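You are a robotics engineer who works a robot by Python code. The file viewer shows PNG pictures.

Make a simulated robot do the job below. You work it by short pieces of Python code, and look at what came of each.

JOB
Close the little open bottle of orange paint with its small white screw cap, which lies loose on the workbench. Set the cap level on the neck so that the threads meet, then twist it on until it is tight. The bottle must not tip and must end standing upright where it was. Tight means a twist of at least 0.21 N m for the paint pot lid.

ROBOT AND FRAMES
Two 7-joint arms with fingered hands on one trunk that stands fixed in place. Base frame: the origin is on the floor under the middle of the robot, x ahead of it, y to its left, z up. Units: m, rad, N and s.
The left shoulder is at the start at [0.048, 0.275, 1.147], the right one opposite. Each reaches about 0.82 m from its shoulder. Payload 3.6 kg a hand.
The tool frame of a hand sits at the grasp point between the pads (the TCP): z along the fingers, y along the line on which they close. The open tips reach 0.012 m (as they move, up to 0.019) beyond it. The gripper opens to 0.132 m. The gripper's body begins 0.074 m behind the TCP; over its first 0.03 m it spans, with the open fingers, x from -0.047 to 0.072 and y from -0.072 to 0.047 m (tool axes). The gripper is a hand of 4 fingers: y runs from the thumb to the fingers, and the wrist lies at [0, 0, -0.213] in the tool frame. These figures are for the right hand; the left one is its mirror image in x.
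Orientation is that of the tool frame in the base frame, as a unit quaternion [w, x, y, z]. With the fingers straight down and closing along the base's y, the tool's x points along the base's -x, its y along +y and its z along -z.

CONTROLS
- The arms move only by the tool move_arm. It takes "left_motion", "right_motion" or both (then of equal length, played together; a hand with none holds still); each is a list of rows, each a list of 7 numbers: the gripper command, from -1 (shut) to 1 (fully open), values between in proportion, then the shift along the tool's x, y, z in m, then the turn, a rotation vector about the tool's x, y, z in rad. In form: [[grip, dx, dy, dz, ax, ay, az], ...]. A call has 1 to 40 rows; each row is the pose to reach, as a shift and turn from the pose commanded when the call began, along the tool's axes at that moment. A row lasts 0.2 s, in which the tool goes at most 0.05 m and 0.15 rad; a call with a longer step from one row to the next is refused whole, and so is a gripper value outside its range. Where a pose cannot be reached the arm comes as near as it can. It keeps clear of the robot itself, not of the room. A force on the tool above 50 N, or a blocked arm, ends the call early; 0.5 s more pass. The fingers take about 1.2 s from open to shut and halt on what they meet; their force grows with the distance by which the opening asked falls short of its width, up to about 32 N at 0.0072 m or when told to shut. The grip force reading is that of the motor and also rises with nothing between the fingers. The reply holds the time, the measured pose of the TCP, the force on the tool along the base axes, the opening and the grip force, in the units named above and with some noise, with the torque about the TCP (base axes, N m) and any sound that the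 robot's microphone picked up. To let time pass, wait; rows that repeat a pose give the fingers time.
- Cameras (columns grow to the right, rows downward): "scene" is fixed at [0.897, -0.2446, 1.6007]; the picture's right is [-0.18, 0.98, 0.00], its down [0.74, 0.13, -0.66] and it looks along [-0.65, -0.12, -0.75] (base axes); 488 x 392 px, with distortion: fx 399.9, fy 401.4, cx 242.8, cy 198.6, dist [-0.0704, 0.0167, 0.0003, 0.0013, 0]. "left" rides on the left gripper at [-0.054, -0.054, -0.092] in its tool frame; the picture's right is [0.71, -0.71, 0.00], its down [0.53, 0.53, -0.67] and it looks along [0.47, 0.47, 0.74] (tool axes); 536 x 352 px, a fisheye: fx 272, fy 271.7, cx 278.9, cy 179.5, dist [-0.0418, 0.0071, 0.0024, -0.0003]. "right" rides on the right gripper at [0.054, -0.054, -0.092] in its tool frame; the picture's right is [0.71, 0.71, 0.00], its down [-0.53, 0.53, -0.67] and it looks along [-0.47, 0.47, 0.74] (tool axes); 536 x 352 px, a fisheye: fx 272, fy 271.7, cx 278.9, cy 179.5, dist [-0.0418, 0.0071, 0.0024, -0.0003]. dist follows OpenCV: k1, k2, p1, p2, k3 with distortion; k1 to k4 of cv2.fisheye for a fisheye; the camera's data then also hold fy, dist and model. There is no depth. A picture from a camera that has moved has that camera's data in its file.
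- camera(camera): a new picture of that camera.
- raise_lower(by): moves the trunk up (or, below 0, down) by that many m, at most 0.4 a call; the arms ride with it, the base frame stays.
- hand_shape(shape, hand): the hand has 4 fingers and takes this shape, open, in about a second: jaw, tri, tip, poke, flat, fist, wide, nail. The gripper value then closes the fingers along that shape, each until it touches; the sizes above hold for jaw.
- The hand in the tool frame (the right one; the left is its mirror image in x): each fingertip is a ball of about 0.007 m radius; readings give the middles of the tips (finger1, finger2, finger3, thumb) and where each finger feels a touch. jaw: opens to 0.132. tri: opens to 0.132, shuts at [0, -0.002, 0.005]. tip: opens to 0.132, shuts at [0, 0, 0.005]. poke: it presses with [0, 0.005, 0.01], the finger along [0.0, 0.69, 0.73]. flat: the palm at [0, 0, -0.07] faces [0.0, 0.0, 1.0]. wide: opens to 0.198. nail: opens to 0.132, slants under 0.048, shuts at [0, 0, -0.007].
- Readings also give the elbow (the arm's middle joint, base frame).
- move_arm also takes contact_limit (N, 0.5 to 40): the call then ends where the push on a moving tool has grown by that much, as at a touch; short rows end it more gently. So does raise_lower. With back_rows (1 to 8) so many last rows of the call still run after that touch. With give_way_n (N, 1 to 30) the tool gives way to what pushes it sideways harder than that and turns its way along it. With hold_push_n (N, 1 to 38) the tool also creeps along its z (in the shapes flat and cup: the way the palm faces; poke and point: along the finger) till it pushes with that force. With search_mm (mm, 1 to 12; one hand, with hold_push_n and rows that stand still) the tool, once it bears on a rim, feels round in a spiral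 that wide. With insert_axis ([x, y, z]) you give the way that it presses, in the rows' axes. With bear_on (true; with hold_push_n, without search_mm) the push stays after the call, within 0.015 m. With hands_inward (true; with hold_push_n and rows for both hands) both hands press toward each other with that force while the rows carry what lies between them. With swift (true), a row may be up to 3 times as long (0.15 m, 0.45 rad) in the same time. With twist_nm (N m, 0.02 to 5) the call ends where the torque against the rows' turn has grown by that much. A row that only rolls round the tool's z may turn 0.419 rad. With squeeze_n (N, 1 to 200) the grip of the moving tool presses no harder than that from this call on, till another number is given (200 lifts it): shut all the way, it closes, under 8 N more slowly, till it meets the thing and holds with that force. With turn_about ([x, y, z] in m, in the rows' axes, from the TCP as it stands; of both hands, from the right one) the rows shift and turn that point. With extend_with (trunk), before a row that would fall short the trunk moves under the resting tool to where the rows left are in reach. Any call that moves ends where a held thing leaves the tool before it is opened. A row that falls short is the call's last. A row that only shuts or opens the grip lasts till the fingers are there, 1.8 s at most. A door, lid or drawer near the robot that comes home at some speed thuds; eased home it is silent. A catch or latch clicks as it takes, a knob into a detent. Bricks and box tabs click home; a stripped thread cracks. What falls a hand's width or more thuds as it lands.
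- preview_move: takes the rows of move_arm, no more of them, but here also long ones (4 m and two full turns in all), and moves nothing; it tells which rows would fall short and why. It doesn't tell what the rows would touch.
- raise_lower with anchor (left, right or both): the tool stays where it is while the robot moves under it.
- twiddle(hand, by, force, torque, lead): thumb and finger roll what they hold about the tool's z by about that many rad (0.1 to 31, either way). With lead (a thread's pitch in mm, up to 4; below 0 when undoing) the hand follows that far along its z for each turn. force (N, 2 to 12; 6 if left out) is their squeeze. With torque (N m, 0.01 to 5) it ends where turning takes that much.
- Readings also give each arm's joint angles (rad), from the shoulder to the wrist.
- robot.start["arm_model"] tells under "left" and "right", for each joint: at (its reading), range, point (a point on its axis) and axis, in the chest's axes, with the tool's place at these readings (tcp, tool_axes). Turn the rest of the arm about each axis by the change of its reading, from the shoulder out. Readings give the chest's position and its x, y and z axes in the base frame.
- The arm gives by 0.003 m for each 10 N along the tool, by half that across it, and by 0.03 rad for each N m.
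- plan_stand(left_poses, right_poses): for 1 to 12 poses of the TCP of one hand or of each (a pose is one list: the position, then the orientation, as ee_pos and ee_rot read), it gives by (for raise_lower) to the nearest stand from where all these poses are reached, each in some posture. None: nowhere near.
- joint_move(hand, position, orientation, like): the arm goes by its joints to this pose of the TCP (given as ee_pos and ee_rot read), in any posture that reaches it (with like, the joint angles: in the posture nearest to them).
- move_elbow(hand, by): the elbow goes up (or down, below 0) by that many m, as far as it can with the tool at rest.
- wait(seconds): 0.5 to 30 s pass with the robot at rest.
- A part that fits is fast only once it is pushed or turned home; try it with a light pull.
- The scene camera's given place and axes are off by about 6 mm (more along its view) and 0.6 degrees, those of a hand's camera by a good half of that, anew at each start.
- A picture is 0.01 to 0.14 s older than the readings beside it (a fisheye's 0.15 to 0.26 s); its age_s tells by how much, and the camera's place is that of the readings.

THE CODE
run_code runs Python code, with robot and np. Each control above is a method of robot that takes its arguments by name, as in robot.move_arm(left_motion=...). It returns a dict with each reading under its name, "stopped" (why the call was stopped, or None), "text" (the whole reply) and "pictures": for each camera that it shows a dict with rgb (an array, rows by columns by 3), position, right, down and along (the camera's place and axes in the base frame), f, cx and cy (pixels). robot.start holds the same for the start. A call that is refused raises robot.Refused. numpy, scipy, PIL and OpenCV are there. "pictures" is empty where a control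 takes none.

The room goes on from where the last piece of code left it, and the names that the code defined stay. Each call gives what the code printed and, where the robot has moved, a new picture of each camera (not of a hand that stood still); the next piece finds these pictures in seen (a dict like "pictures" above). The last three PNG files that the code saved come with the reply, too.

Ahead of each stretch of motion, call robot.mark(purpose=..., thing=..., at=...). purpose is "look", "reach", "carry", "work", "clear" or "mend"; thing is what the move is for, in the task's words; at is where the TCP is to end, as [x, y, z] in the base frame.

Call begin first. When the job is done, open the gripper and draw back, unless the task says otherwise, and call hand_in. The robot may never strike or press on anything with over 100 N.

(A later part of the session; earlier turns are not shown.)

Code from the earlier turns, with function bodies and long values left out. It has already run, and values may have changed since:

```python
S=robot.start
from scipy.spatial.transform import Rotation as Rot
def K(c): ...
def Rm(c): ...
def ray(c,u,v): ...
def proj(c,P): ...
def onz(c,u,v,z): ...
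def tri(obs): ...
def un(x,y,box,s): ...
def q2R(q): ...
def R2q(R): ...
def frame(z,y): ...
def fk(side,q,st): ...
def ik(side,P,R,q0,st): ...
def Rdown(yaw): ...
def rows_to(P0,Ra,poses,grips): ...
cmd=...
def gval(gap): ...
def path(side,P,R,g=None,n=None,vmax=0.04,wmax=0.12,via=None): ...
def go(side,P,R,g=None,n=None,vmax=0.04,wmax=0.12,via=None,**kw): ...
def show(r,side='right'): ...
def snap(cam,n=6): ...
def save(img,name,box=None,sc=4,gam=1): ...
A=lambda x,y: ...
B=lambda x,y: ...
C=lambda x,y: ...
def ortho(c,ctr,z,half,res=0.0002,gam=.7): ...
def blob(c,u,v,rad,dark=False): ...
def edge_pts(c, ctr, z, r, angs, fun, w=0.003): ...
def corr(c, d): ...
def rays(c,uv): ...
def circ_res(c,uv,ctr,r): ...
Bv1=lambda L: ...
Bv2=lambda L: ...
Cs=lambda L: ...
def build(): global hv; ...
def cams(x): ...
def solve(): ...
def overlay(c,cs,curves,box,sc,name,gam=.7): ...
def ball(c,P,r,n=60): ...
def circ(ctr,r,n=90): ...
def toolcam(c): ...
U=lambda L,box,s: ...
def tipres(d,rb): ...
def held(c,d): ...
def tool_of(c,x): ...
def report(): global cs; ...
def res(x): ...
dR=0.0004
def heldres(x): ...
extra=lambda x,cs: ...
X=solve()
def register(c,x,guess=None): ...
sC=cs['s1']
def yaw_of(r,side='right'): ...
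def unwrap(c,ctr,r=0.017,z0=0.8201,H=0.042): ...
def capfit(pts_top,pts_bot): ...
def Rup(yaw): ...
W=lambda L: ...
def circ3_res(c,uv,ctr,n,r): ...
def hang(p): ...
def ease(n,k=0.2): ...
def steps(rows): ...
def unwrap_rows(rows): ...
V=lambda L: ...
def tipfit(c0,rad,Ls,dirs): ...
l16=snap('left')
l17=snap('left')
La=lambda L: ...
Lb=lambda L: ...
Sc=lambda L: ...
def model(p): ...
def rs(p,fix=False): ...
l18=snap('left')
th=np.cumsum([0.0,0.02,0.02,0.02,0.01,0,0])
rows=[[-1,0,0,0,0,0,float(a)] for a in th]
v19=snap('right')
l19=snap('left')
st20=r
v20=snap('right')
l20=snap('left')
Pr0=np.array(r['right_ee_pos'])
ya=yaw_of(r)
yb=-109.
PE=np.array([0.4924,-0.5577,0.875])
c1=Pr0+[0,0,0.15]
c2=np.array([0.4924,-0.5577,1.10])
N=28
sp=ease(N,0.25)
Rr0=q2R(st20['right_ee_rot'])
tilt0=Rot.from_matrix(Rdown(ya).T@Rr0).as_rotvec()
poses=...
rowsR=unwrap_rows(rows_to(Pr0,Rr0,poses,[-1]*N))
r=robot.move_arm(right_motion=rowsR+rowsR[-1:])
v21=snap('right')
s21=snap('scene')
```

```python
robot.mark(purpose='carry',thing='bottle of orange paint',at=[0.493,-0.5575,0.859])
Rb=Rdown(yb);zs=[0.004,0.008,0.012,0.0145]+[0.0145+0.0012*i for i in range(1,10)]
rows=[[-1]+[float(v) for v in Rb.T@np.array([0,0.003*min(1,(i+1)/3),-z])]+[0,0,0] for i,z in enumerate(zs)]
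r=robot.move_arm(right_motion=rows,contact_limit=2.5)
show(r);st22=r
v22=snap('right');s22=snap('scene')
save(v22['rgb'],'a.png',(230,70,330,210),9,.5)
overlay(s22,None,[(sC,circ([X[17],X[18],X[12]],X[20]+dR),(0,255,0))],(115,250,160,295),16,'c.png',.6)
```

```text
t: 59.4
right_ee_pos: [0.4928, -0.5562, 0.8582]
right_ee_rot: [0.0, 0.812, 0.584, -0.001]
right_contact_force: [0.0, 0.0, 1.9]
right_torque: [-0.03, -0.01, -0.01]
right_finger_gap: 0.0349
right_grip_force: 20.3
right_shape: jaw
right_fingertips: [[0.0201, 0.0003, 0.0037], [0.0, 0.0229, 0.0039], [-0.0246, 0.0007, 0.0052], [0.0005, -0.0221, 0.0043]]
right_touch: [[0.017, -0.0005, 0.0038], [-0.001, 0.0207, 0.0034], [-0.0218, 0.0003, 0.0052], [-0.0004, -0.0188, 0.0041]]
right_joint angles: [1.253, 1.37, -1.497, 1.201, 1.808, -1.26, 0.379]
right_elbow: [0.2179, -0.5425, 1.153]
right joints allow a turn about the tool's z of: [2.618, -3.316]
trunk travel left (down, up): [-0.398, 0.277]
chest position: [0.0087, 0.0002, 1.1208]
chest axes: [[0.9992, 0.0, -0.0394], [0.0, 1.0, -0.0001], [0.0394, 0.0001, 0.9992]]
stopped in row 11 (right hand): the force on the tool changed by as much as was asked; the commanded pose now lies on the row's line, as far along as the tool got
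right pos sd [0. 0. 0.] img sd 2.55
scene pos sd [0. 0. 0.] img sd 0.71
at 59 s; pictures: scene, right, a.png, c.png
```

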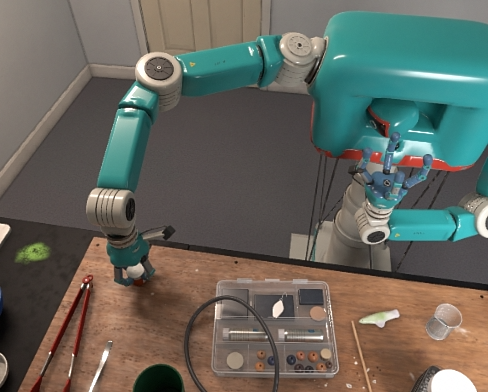

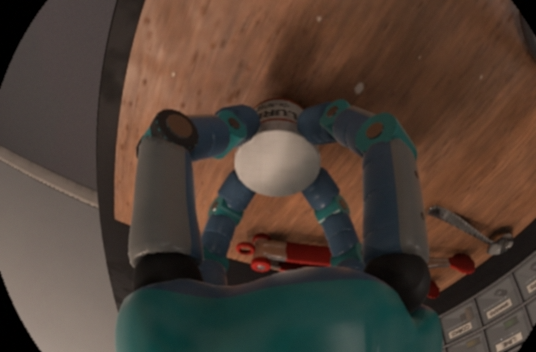

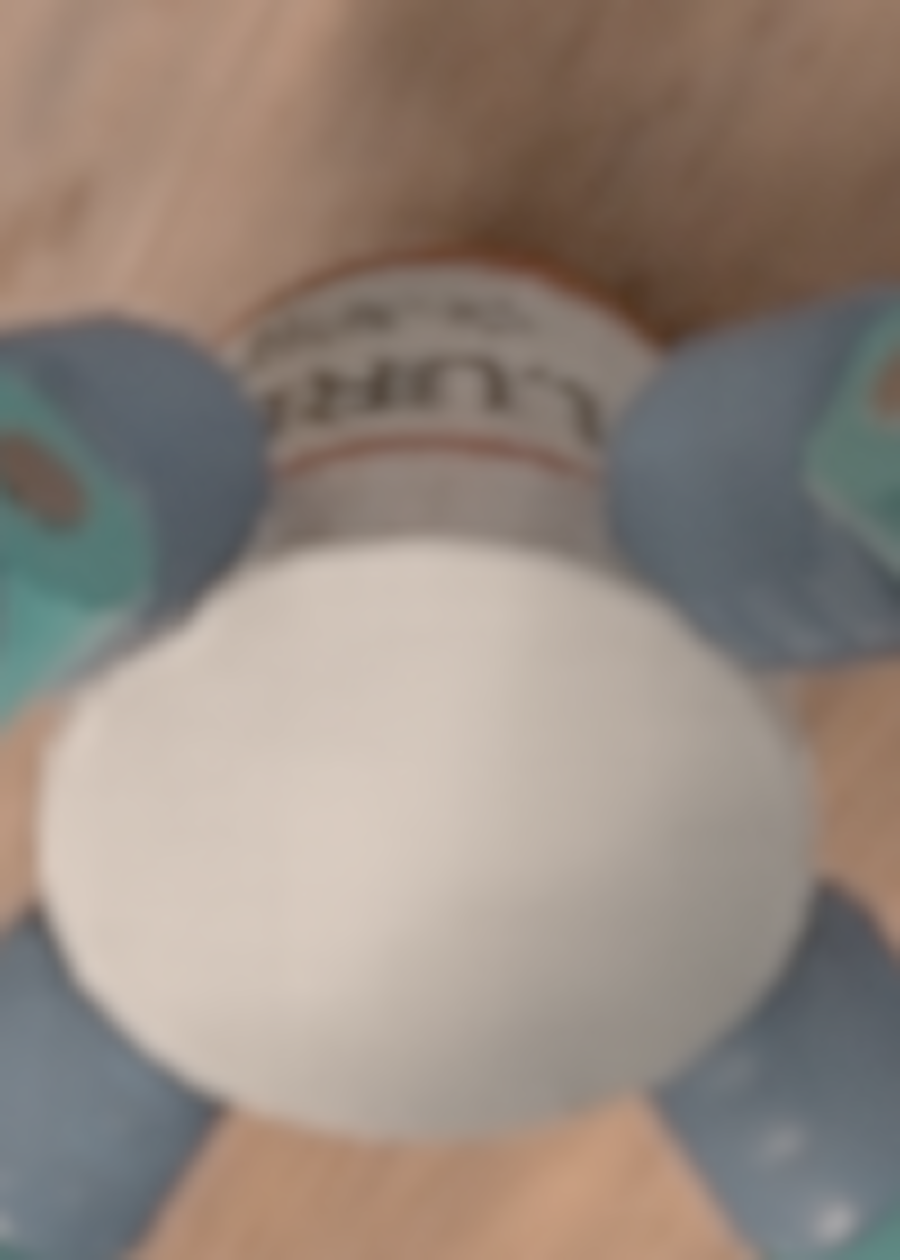

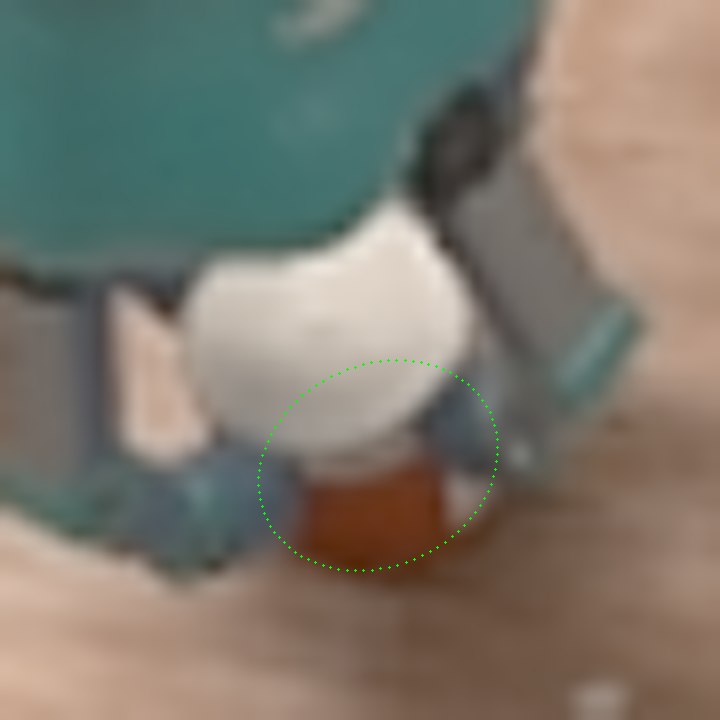

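```python
robot.mark(purpose='clear',thing='bottle of orange paint',at=[0.45,-0.53,1.0])
cmd['right']=[np.array([0.4928,-0.5565,0.858]),Rdown(yb),gval(0.075)]
up=path('right',[0.45,-0.53,1.0],Rdown(yb),g=1.0,via=np.array([0.4928,-0.5565,0.96]),n=8)
rows=[[gval(0.075),0,0,0,0,0,0]]+up+up[-1:]
r=robot.move_arm(right_motion=rows)
print(r['text']);st23=r
v23=snap('right');s23=snap('scene')
save(v23['rgb'],'a.png',None,2.5,.7)
overlay(s23,None,[(sC,circ([X[17],X[18],X[12]],X[20]+dR),(0,255,0))],(115,250,160,295),16,'b.png',.6)
save(np.vstack([S['pictures']['scene']['rgb'][215:].astype(float),s23['rgb'][215:]]),'c.png',None,2.8,.9)
```

```text
t: 62.8
left_ee_pos: [0.2989, -0.0508, 1.0908]
left_ee_rot: [1.0, 0.001, 0.002, -0.009]
left_contact_force: [0.1, 0.0, -0.5]
left_torque: [0.0, -0.05, 0.0]
left_finger_gap: 0.0914
left_grip_force: 0.0
left_shape: jaw
left_fingertips: [[-0.0539, 0.0007, 0.0046], [0.0, 0.0535, 0.005], [0.0539, 0.0003, 0.0051], [0.0002, -0.0537, 0.0045]]
left_joint angles: [0.642, -0.031, -1.117, 1.461, 0.525, 1.445, 0.264]
left_elbow: [0.2139, 0.2257, 0.87]
right_ee_pos: [0.4507, -0.5302, 0.9995]
right_ee_rot: [0.0, 0.812, 0.584, -0.001]
right_contact_force: [0.5, 0.2, 0.5]
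right_torque: [0.02, 0.02, 0.01]
right_finger_gap: 0.1308
right_grip_force: 0.1
right_shape: jaw
right_fingertips: [[0.0725, -0.0004, 0.0054], [0.0002, 0.0725, 0.0054], [-0.0737, -0.0001, 0.0048], [0.0003, -0.0735, 0.0051]]
right_joint angles: [1.449, 1.602, -1.377, 1.497, 1.819, -1.55, 0.529]
right_elbow: [0.1646, -0.5577, 1.2127]
right joints allow a turn about the tool's z of: [2.443, -3.491]
trunk travel left (down, up): [-0.398, 0.277]
chest position: [0.0088, -0.0, 1.1208]
chest axes: [[0.9992, 0.0, -0.0395], [0.0, 1.0, 0.0001], [0.0395, -0.0001, 0.9992]]
right pos sd [0. 0. 0.] img sd 2.6
scene pos sd [0. 0. 0.] img sd 0.71
at 63 s; pictures: scene, right, a.png, b.png, c.png
```

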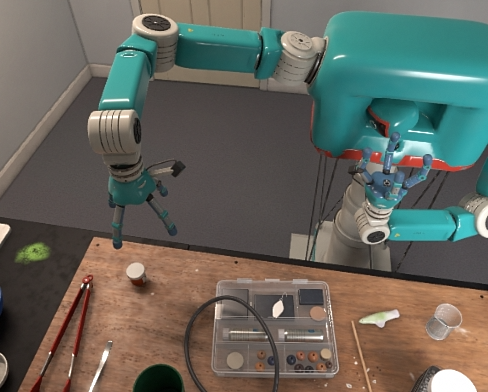

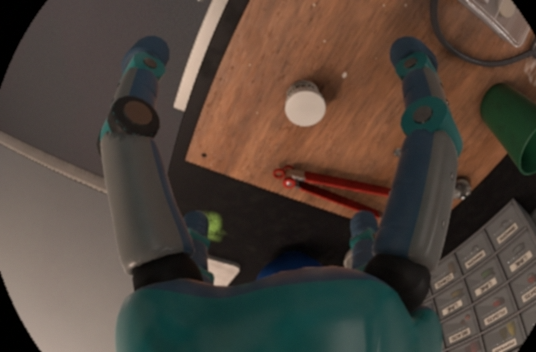

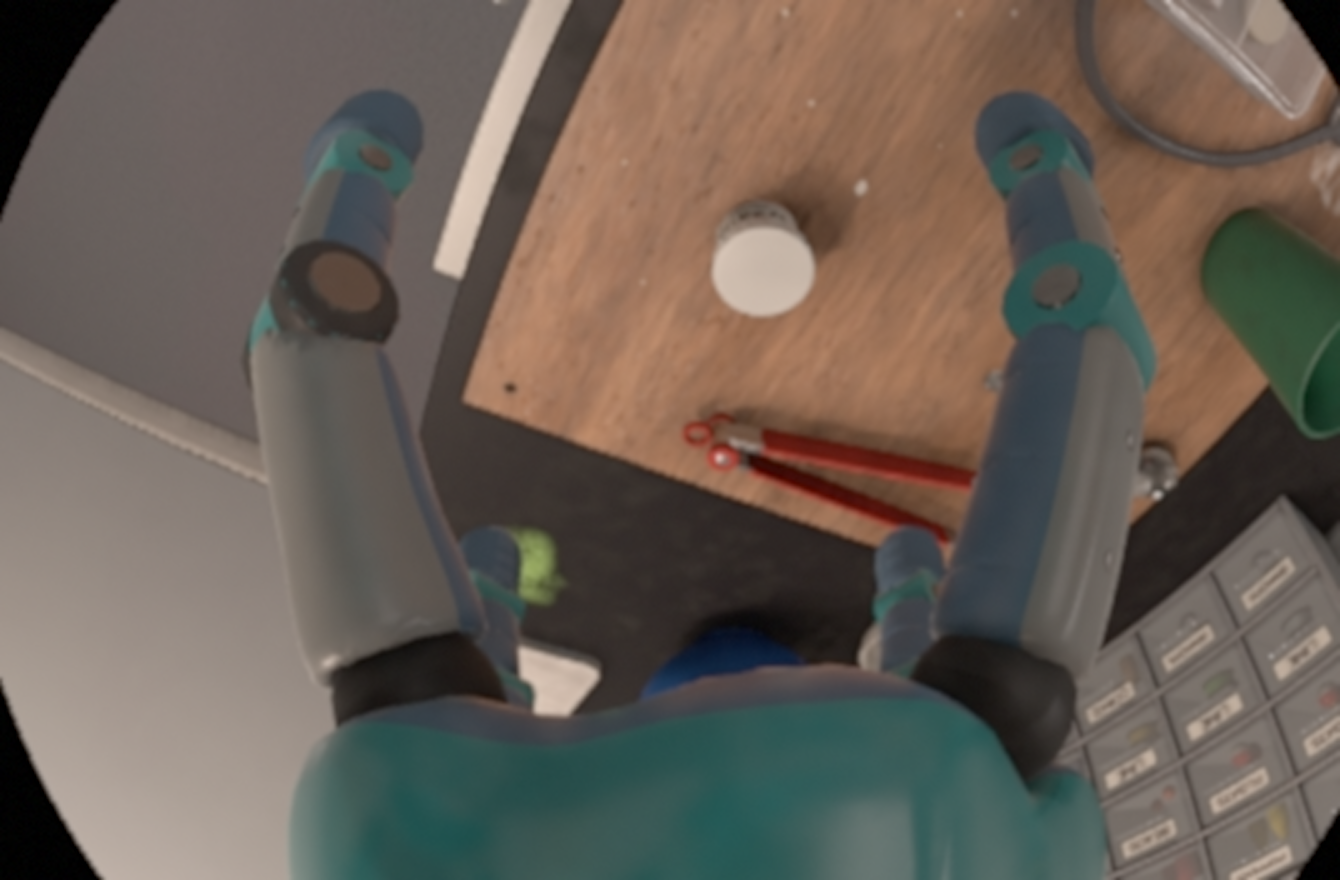

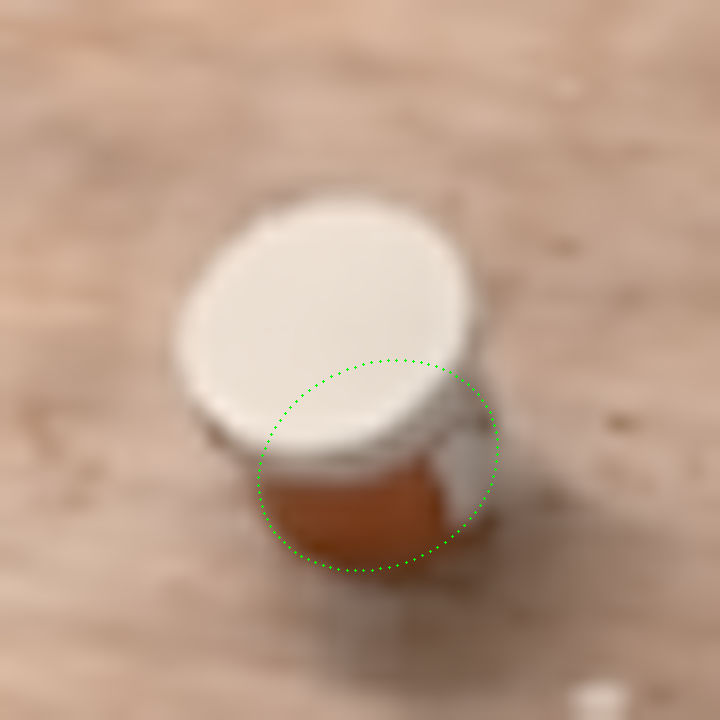

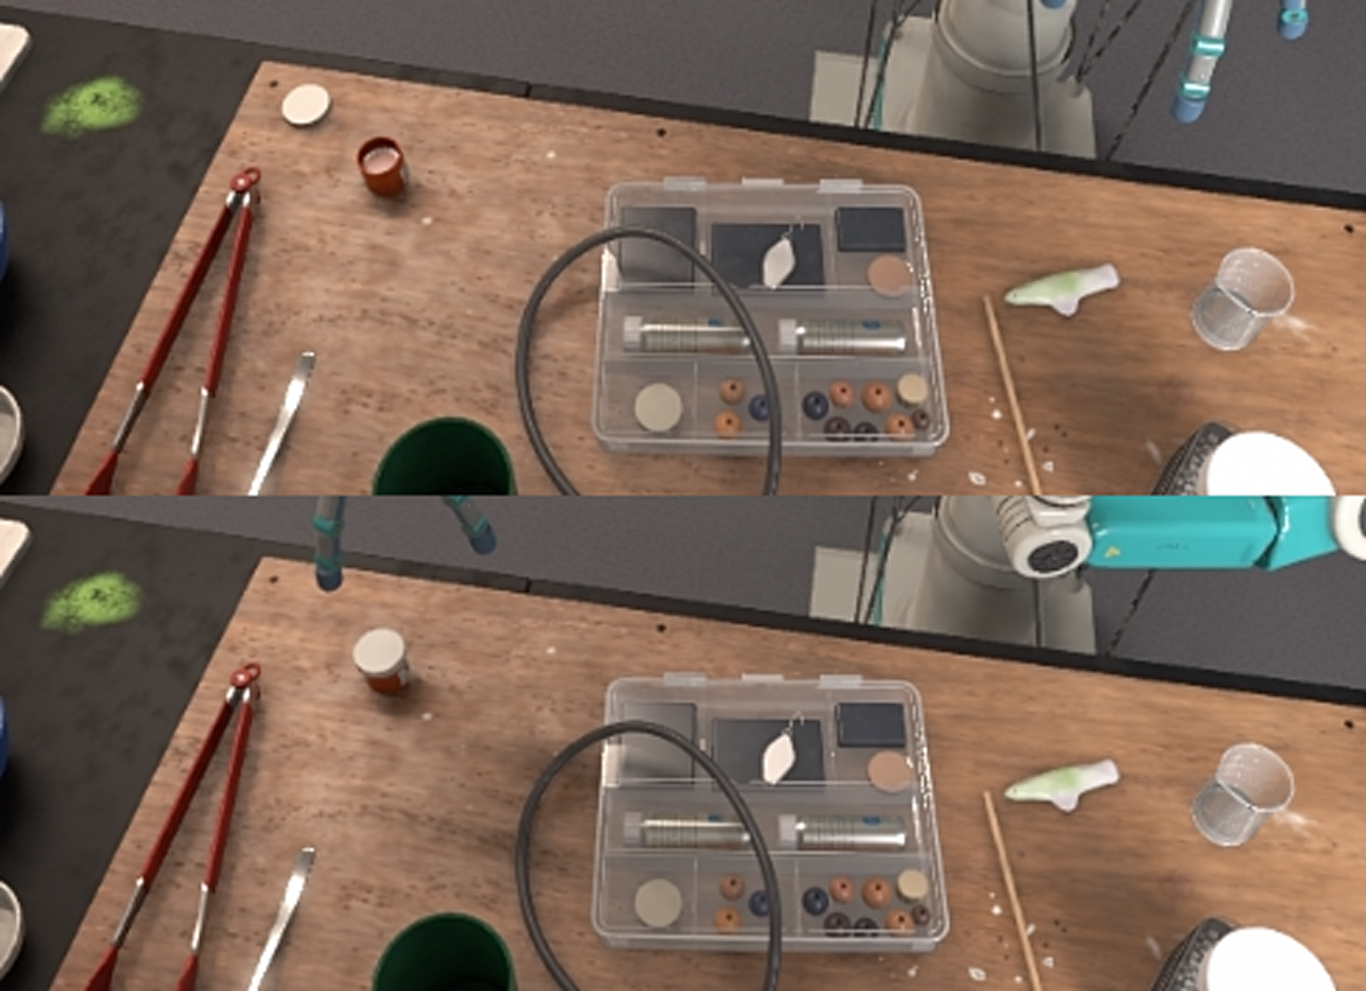

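Request:
hand_in()

```text
Handed in.
```

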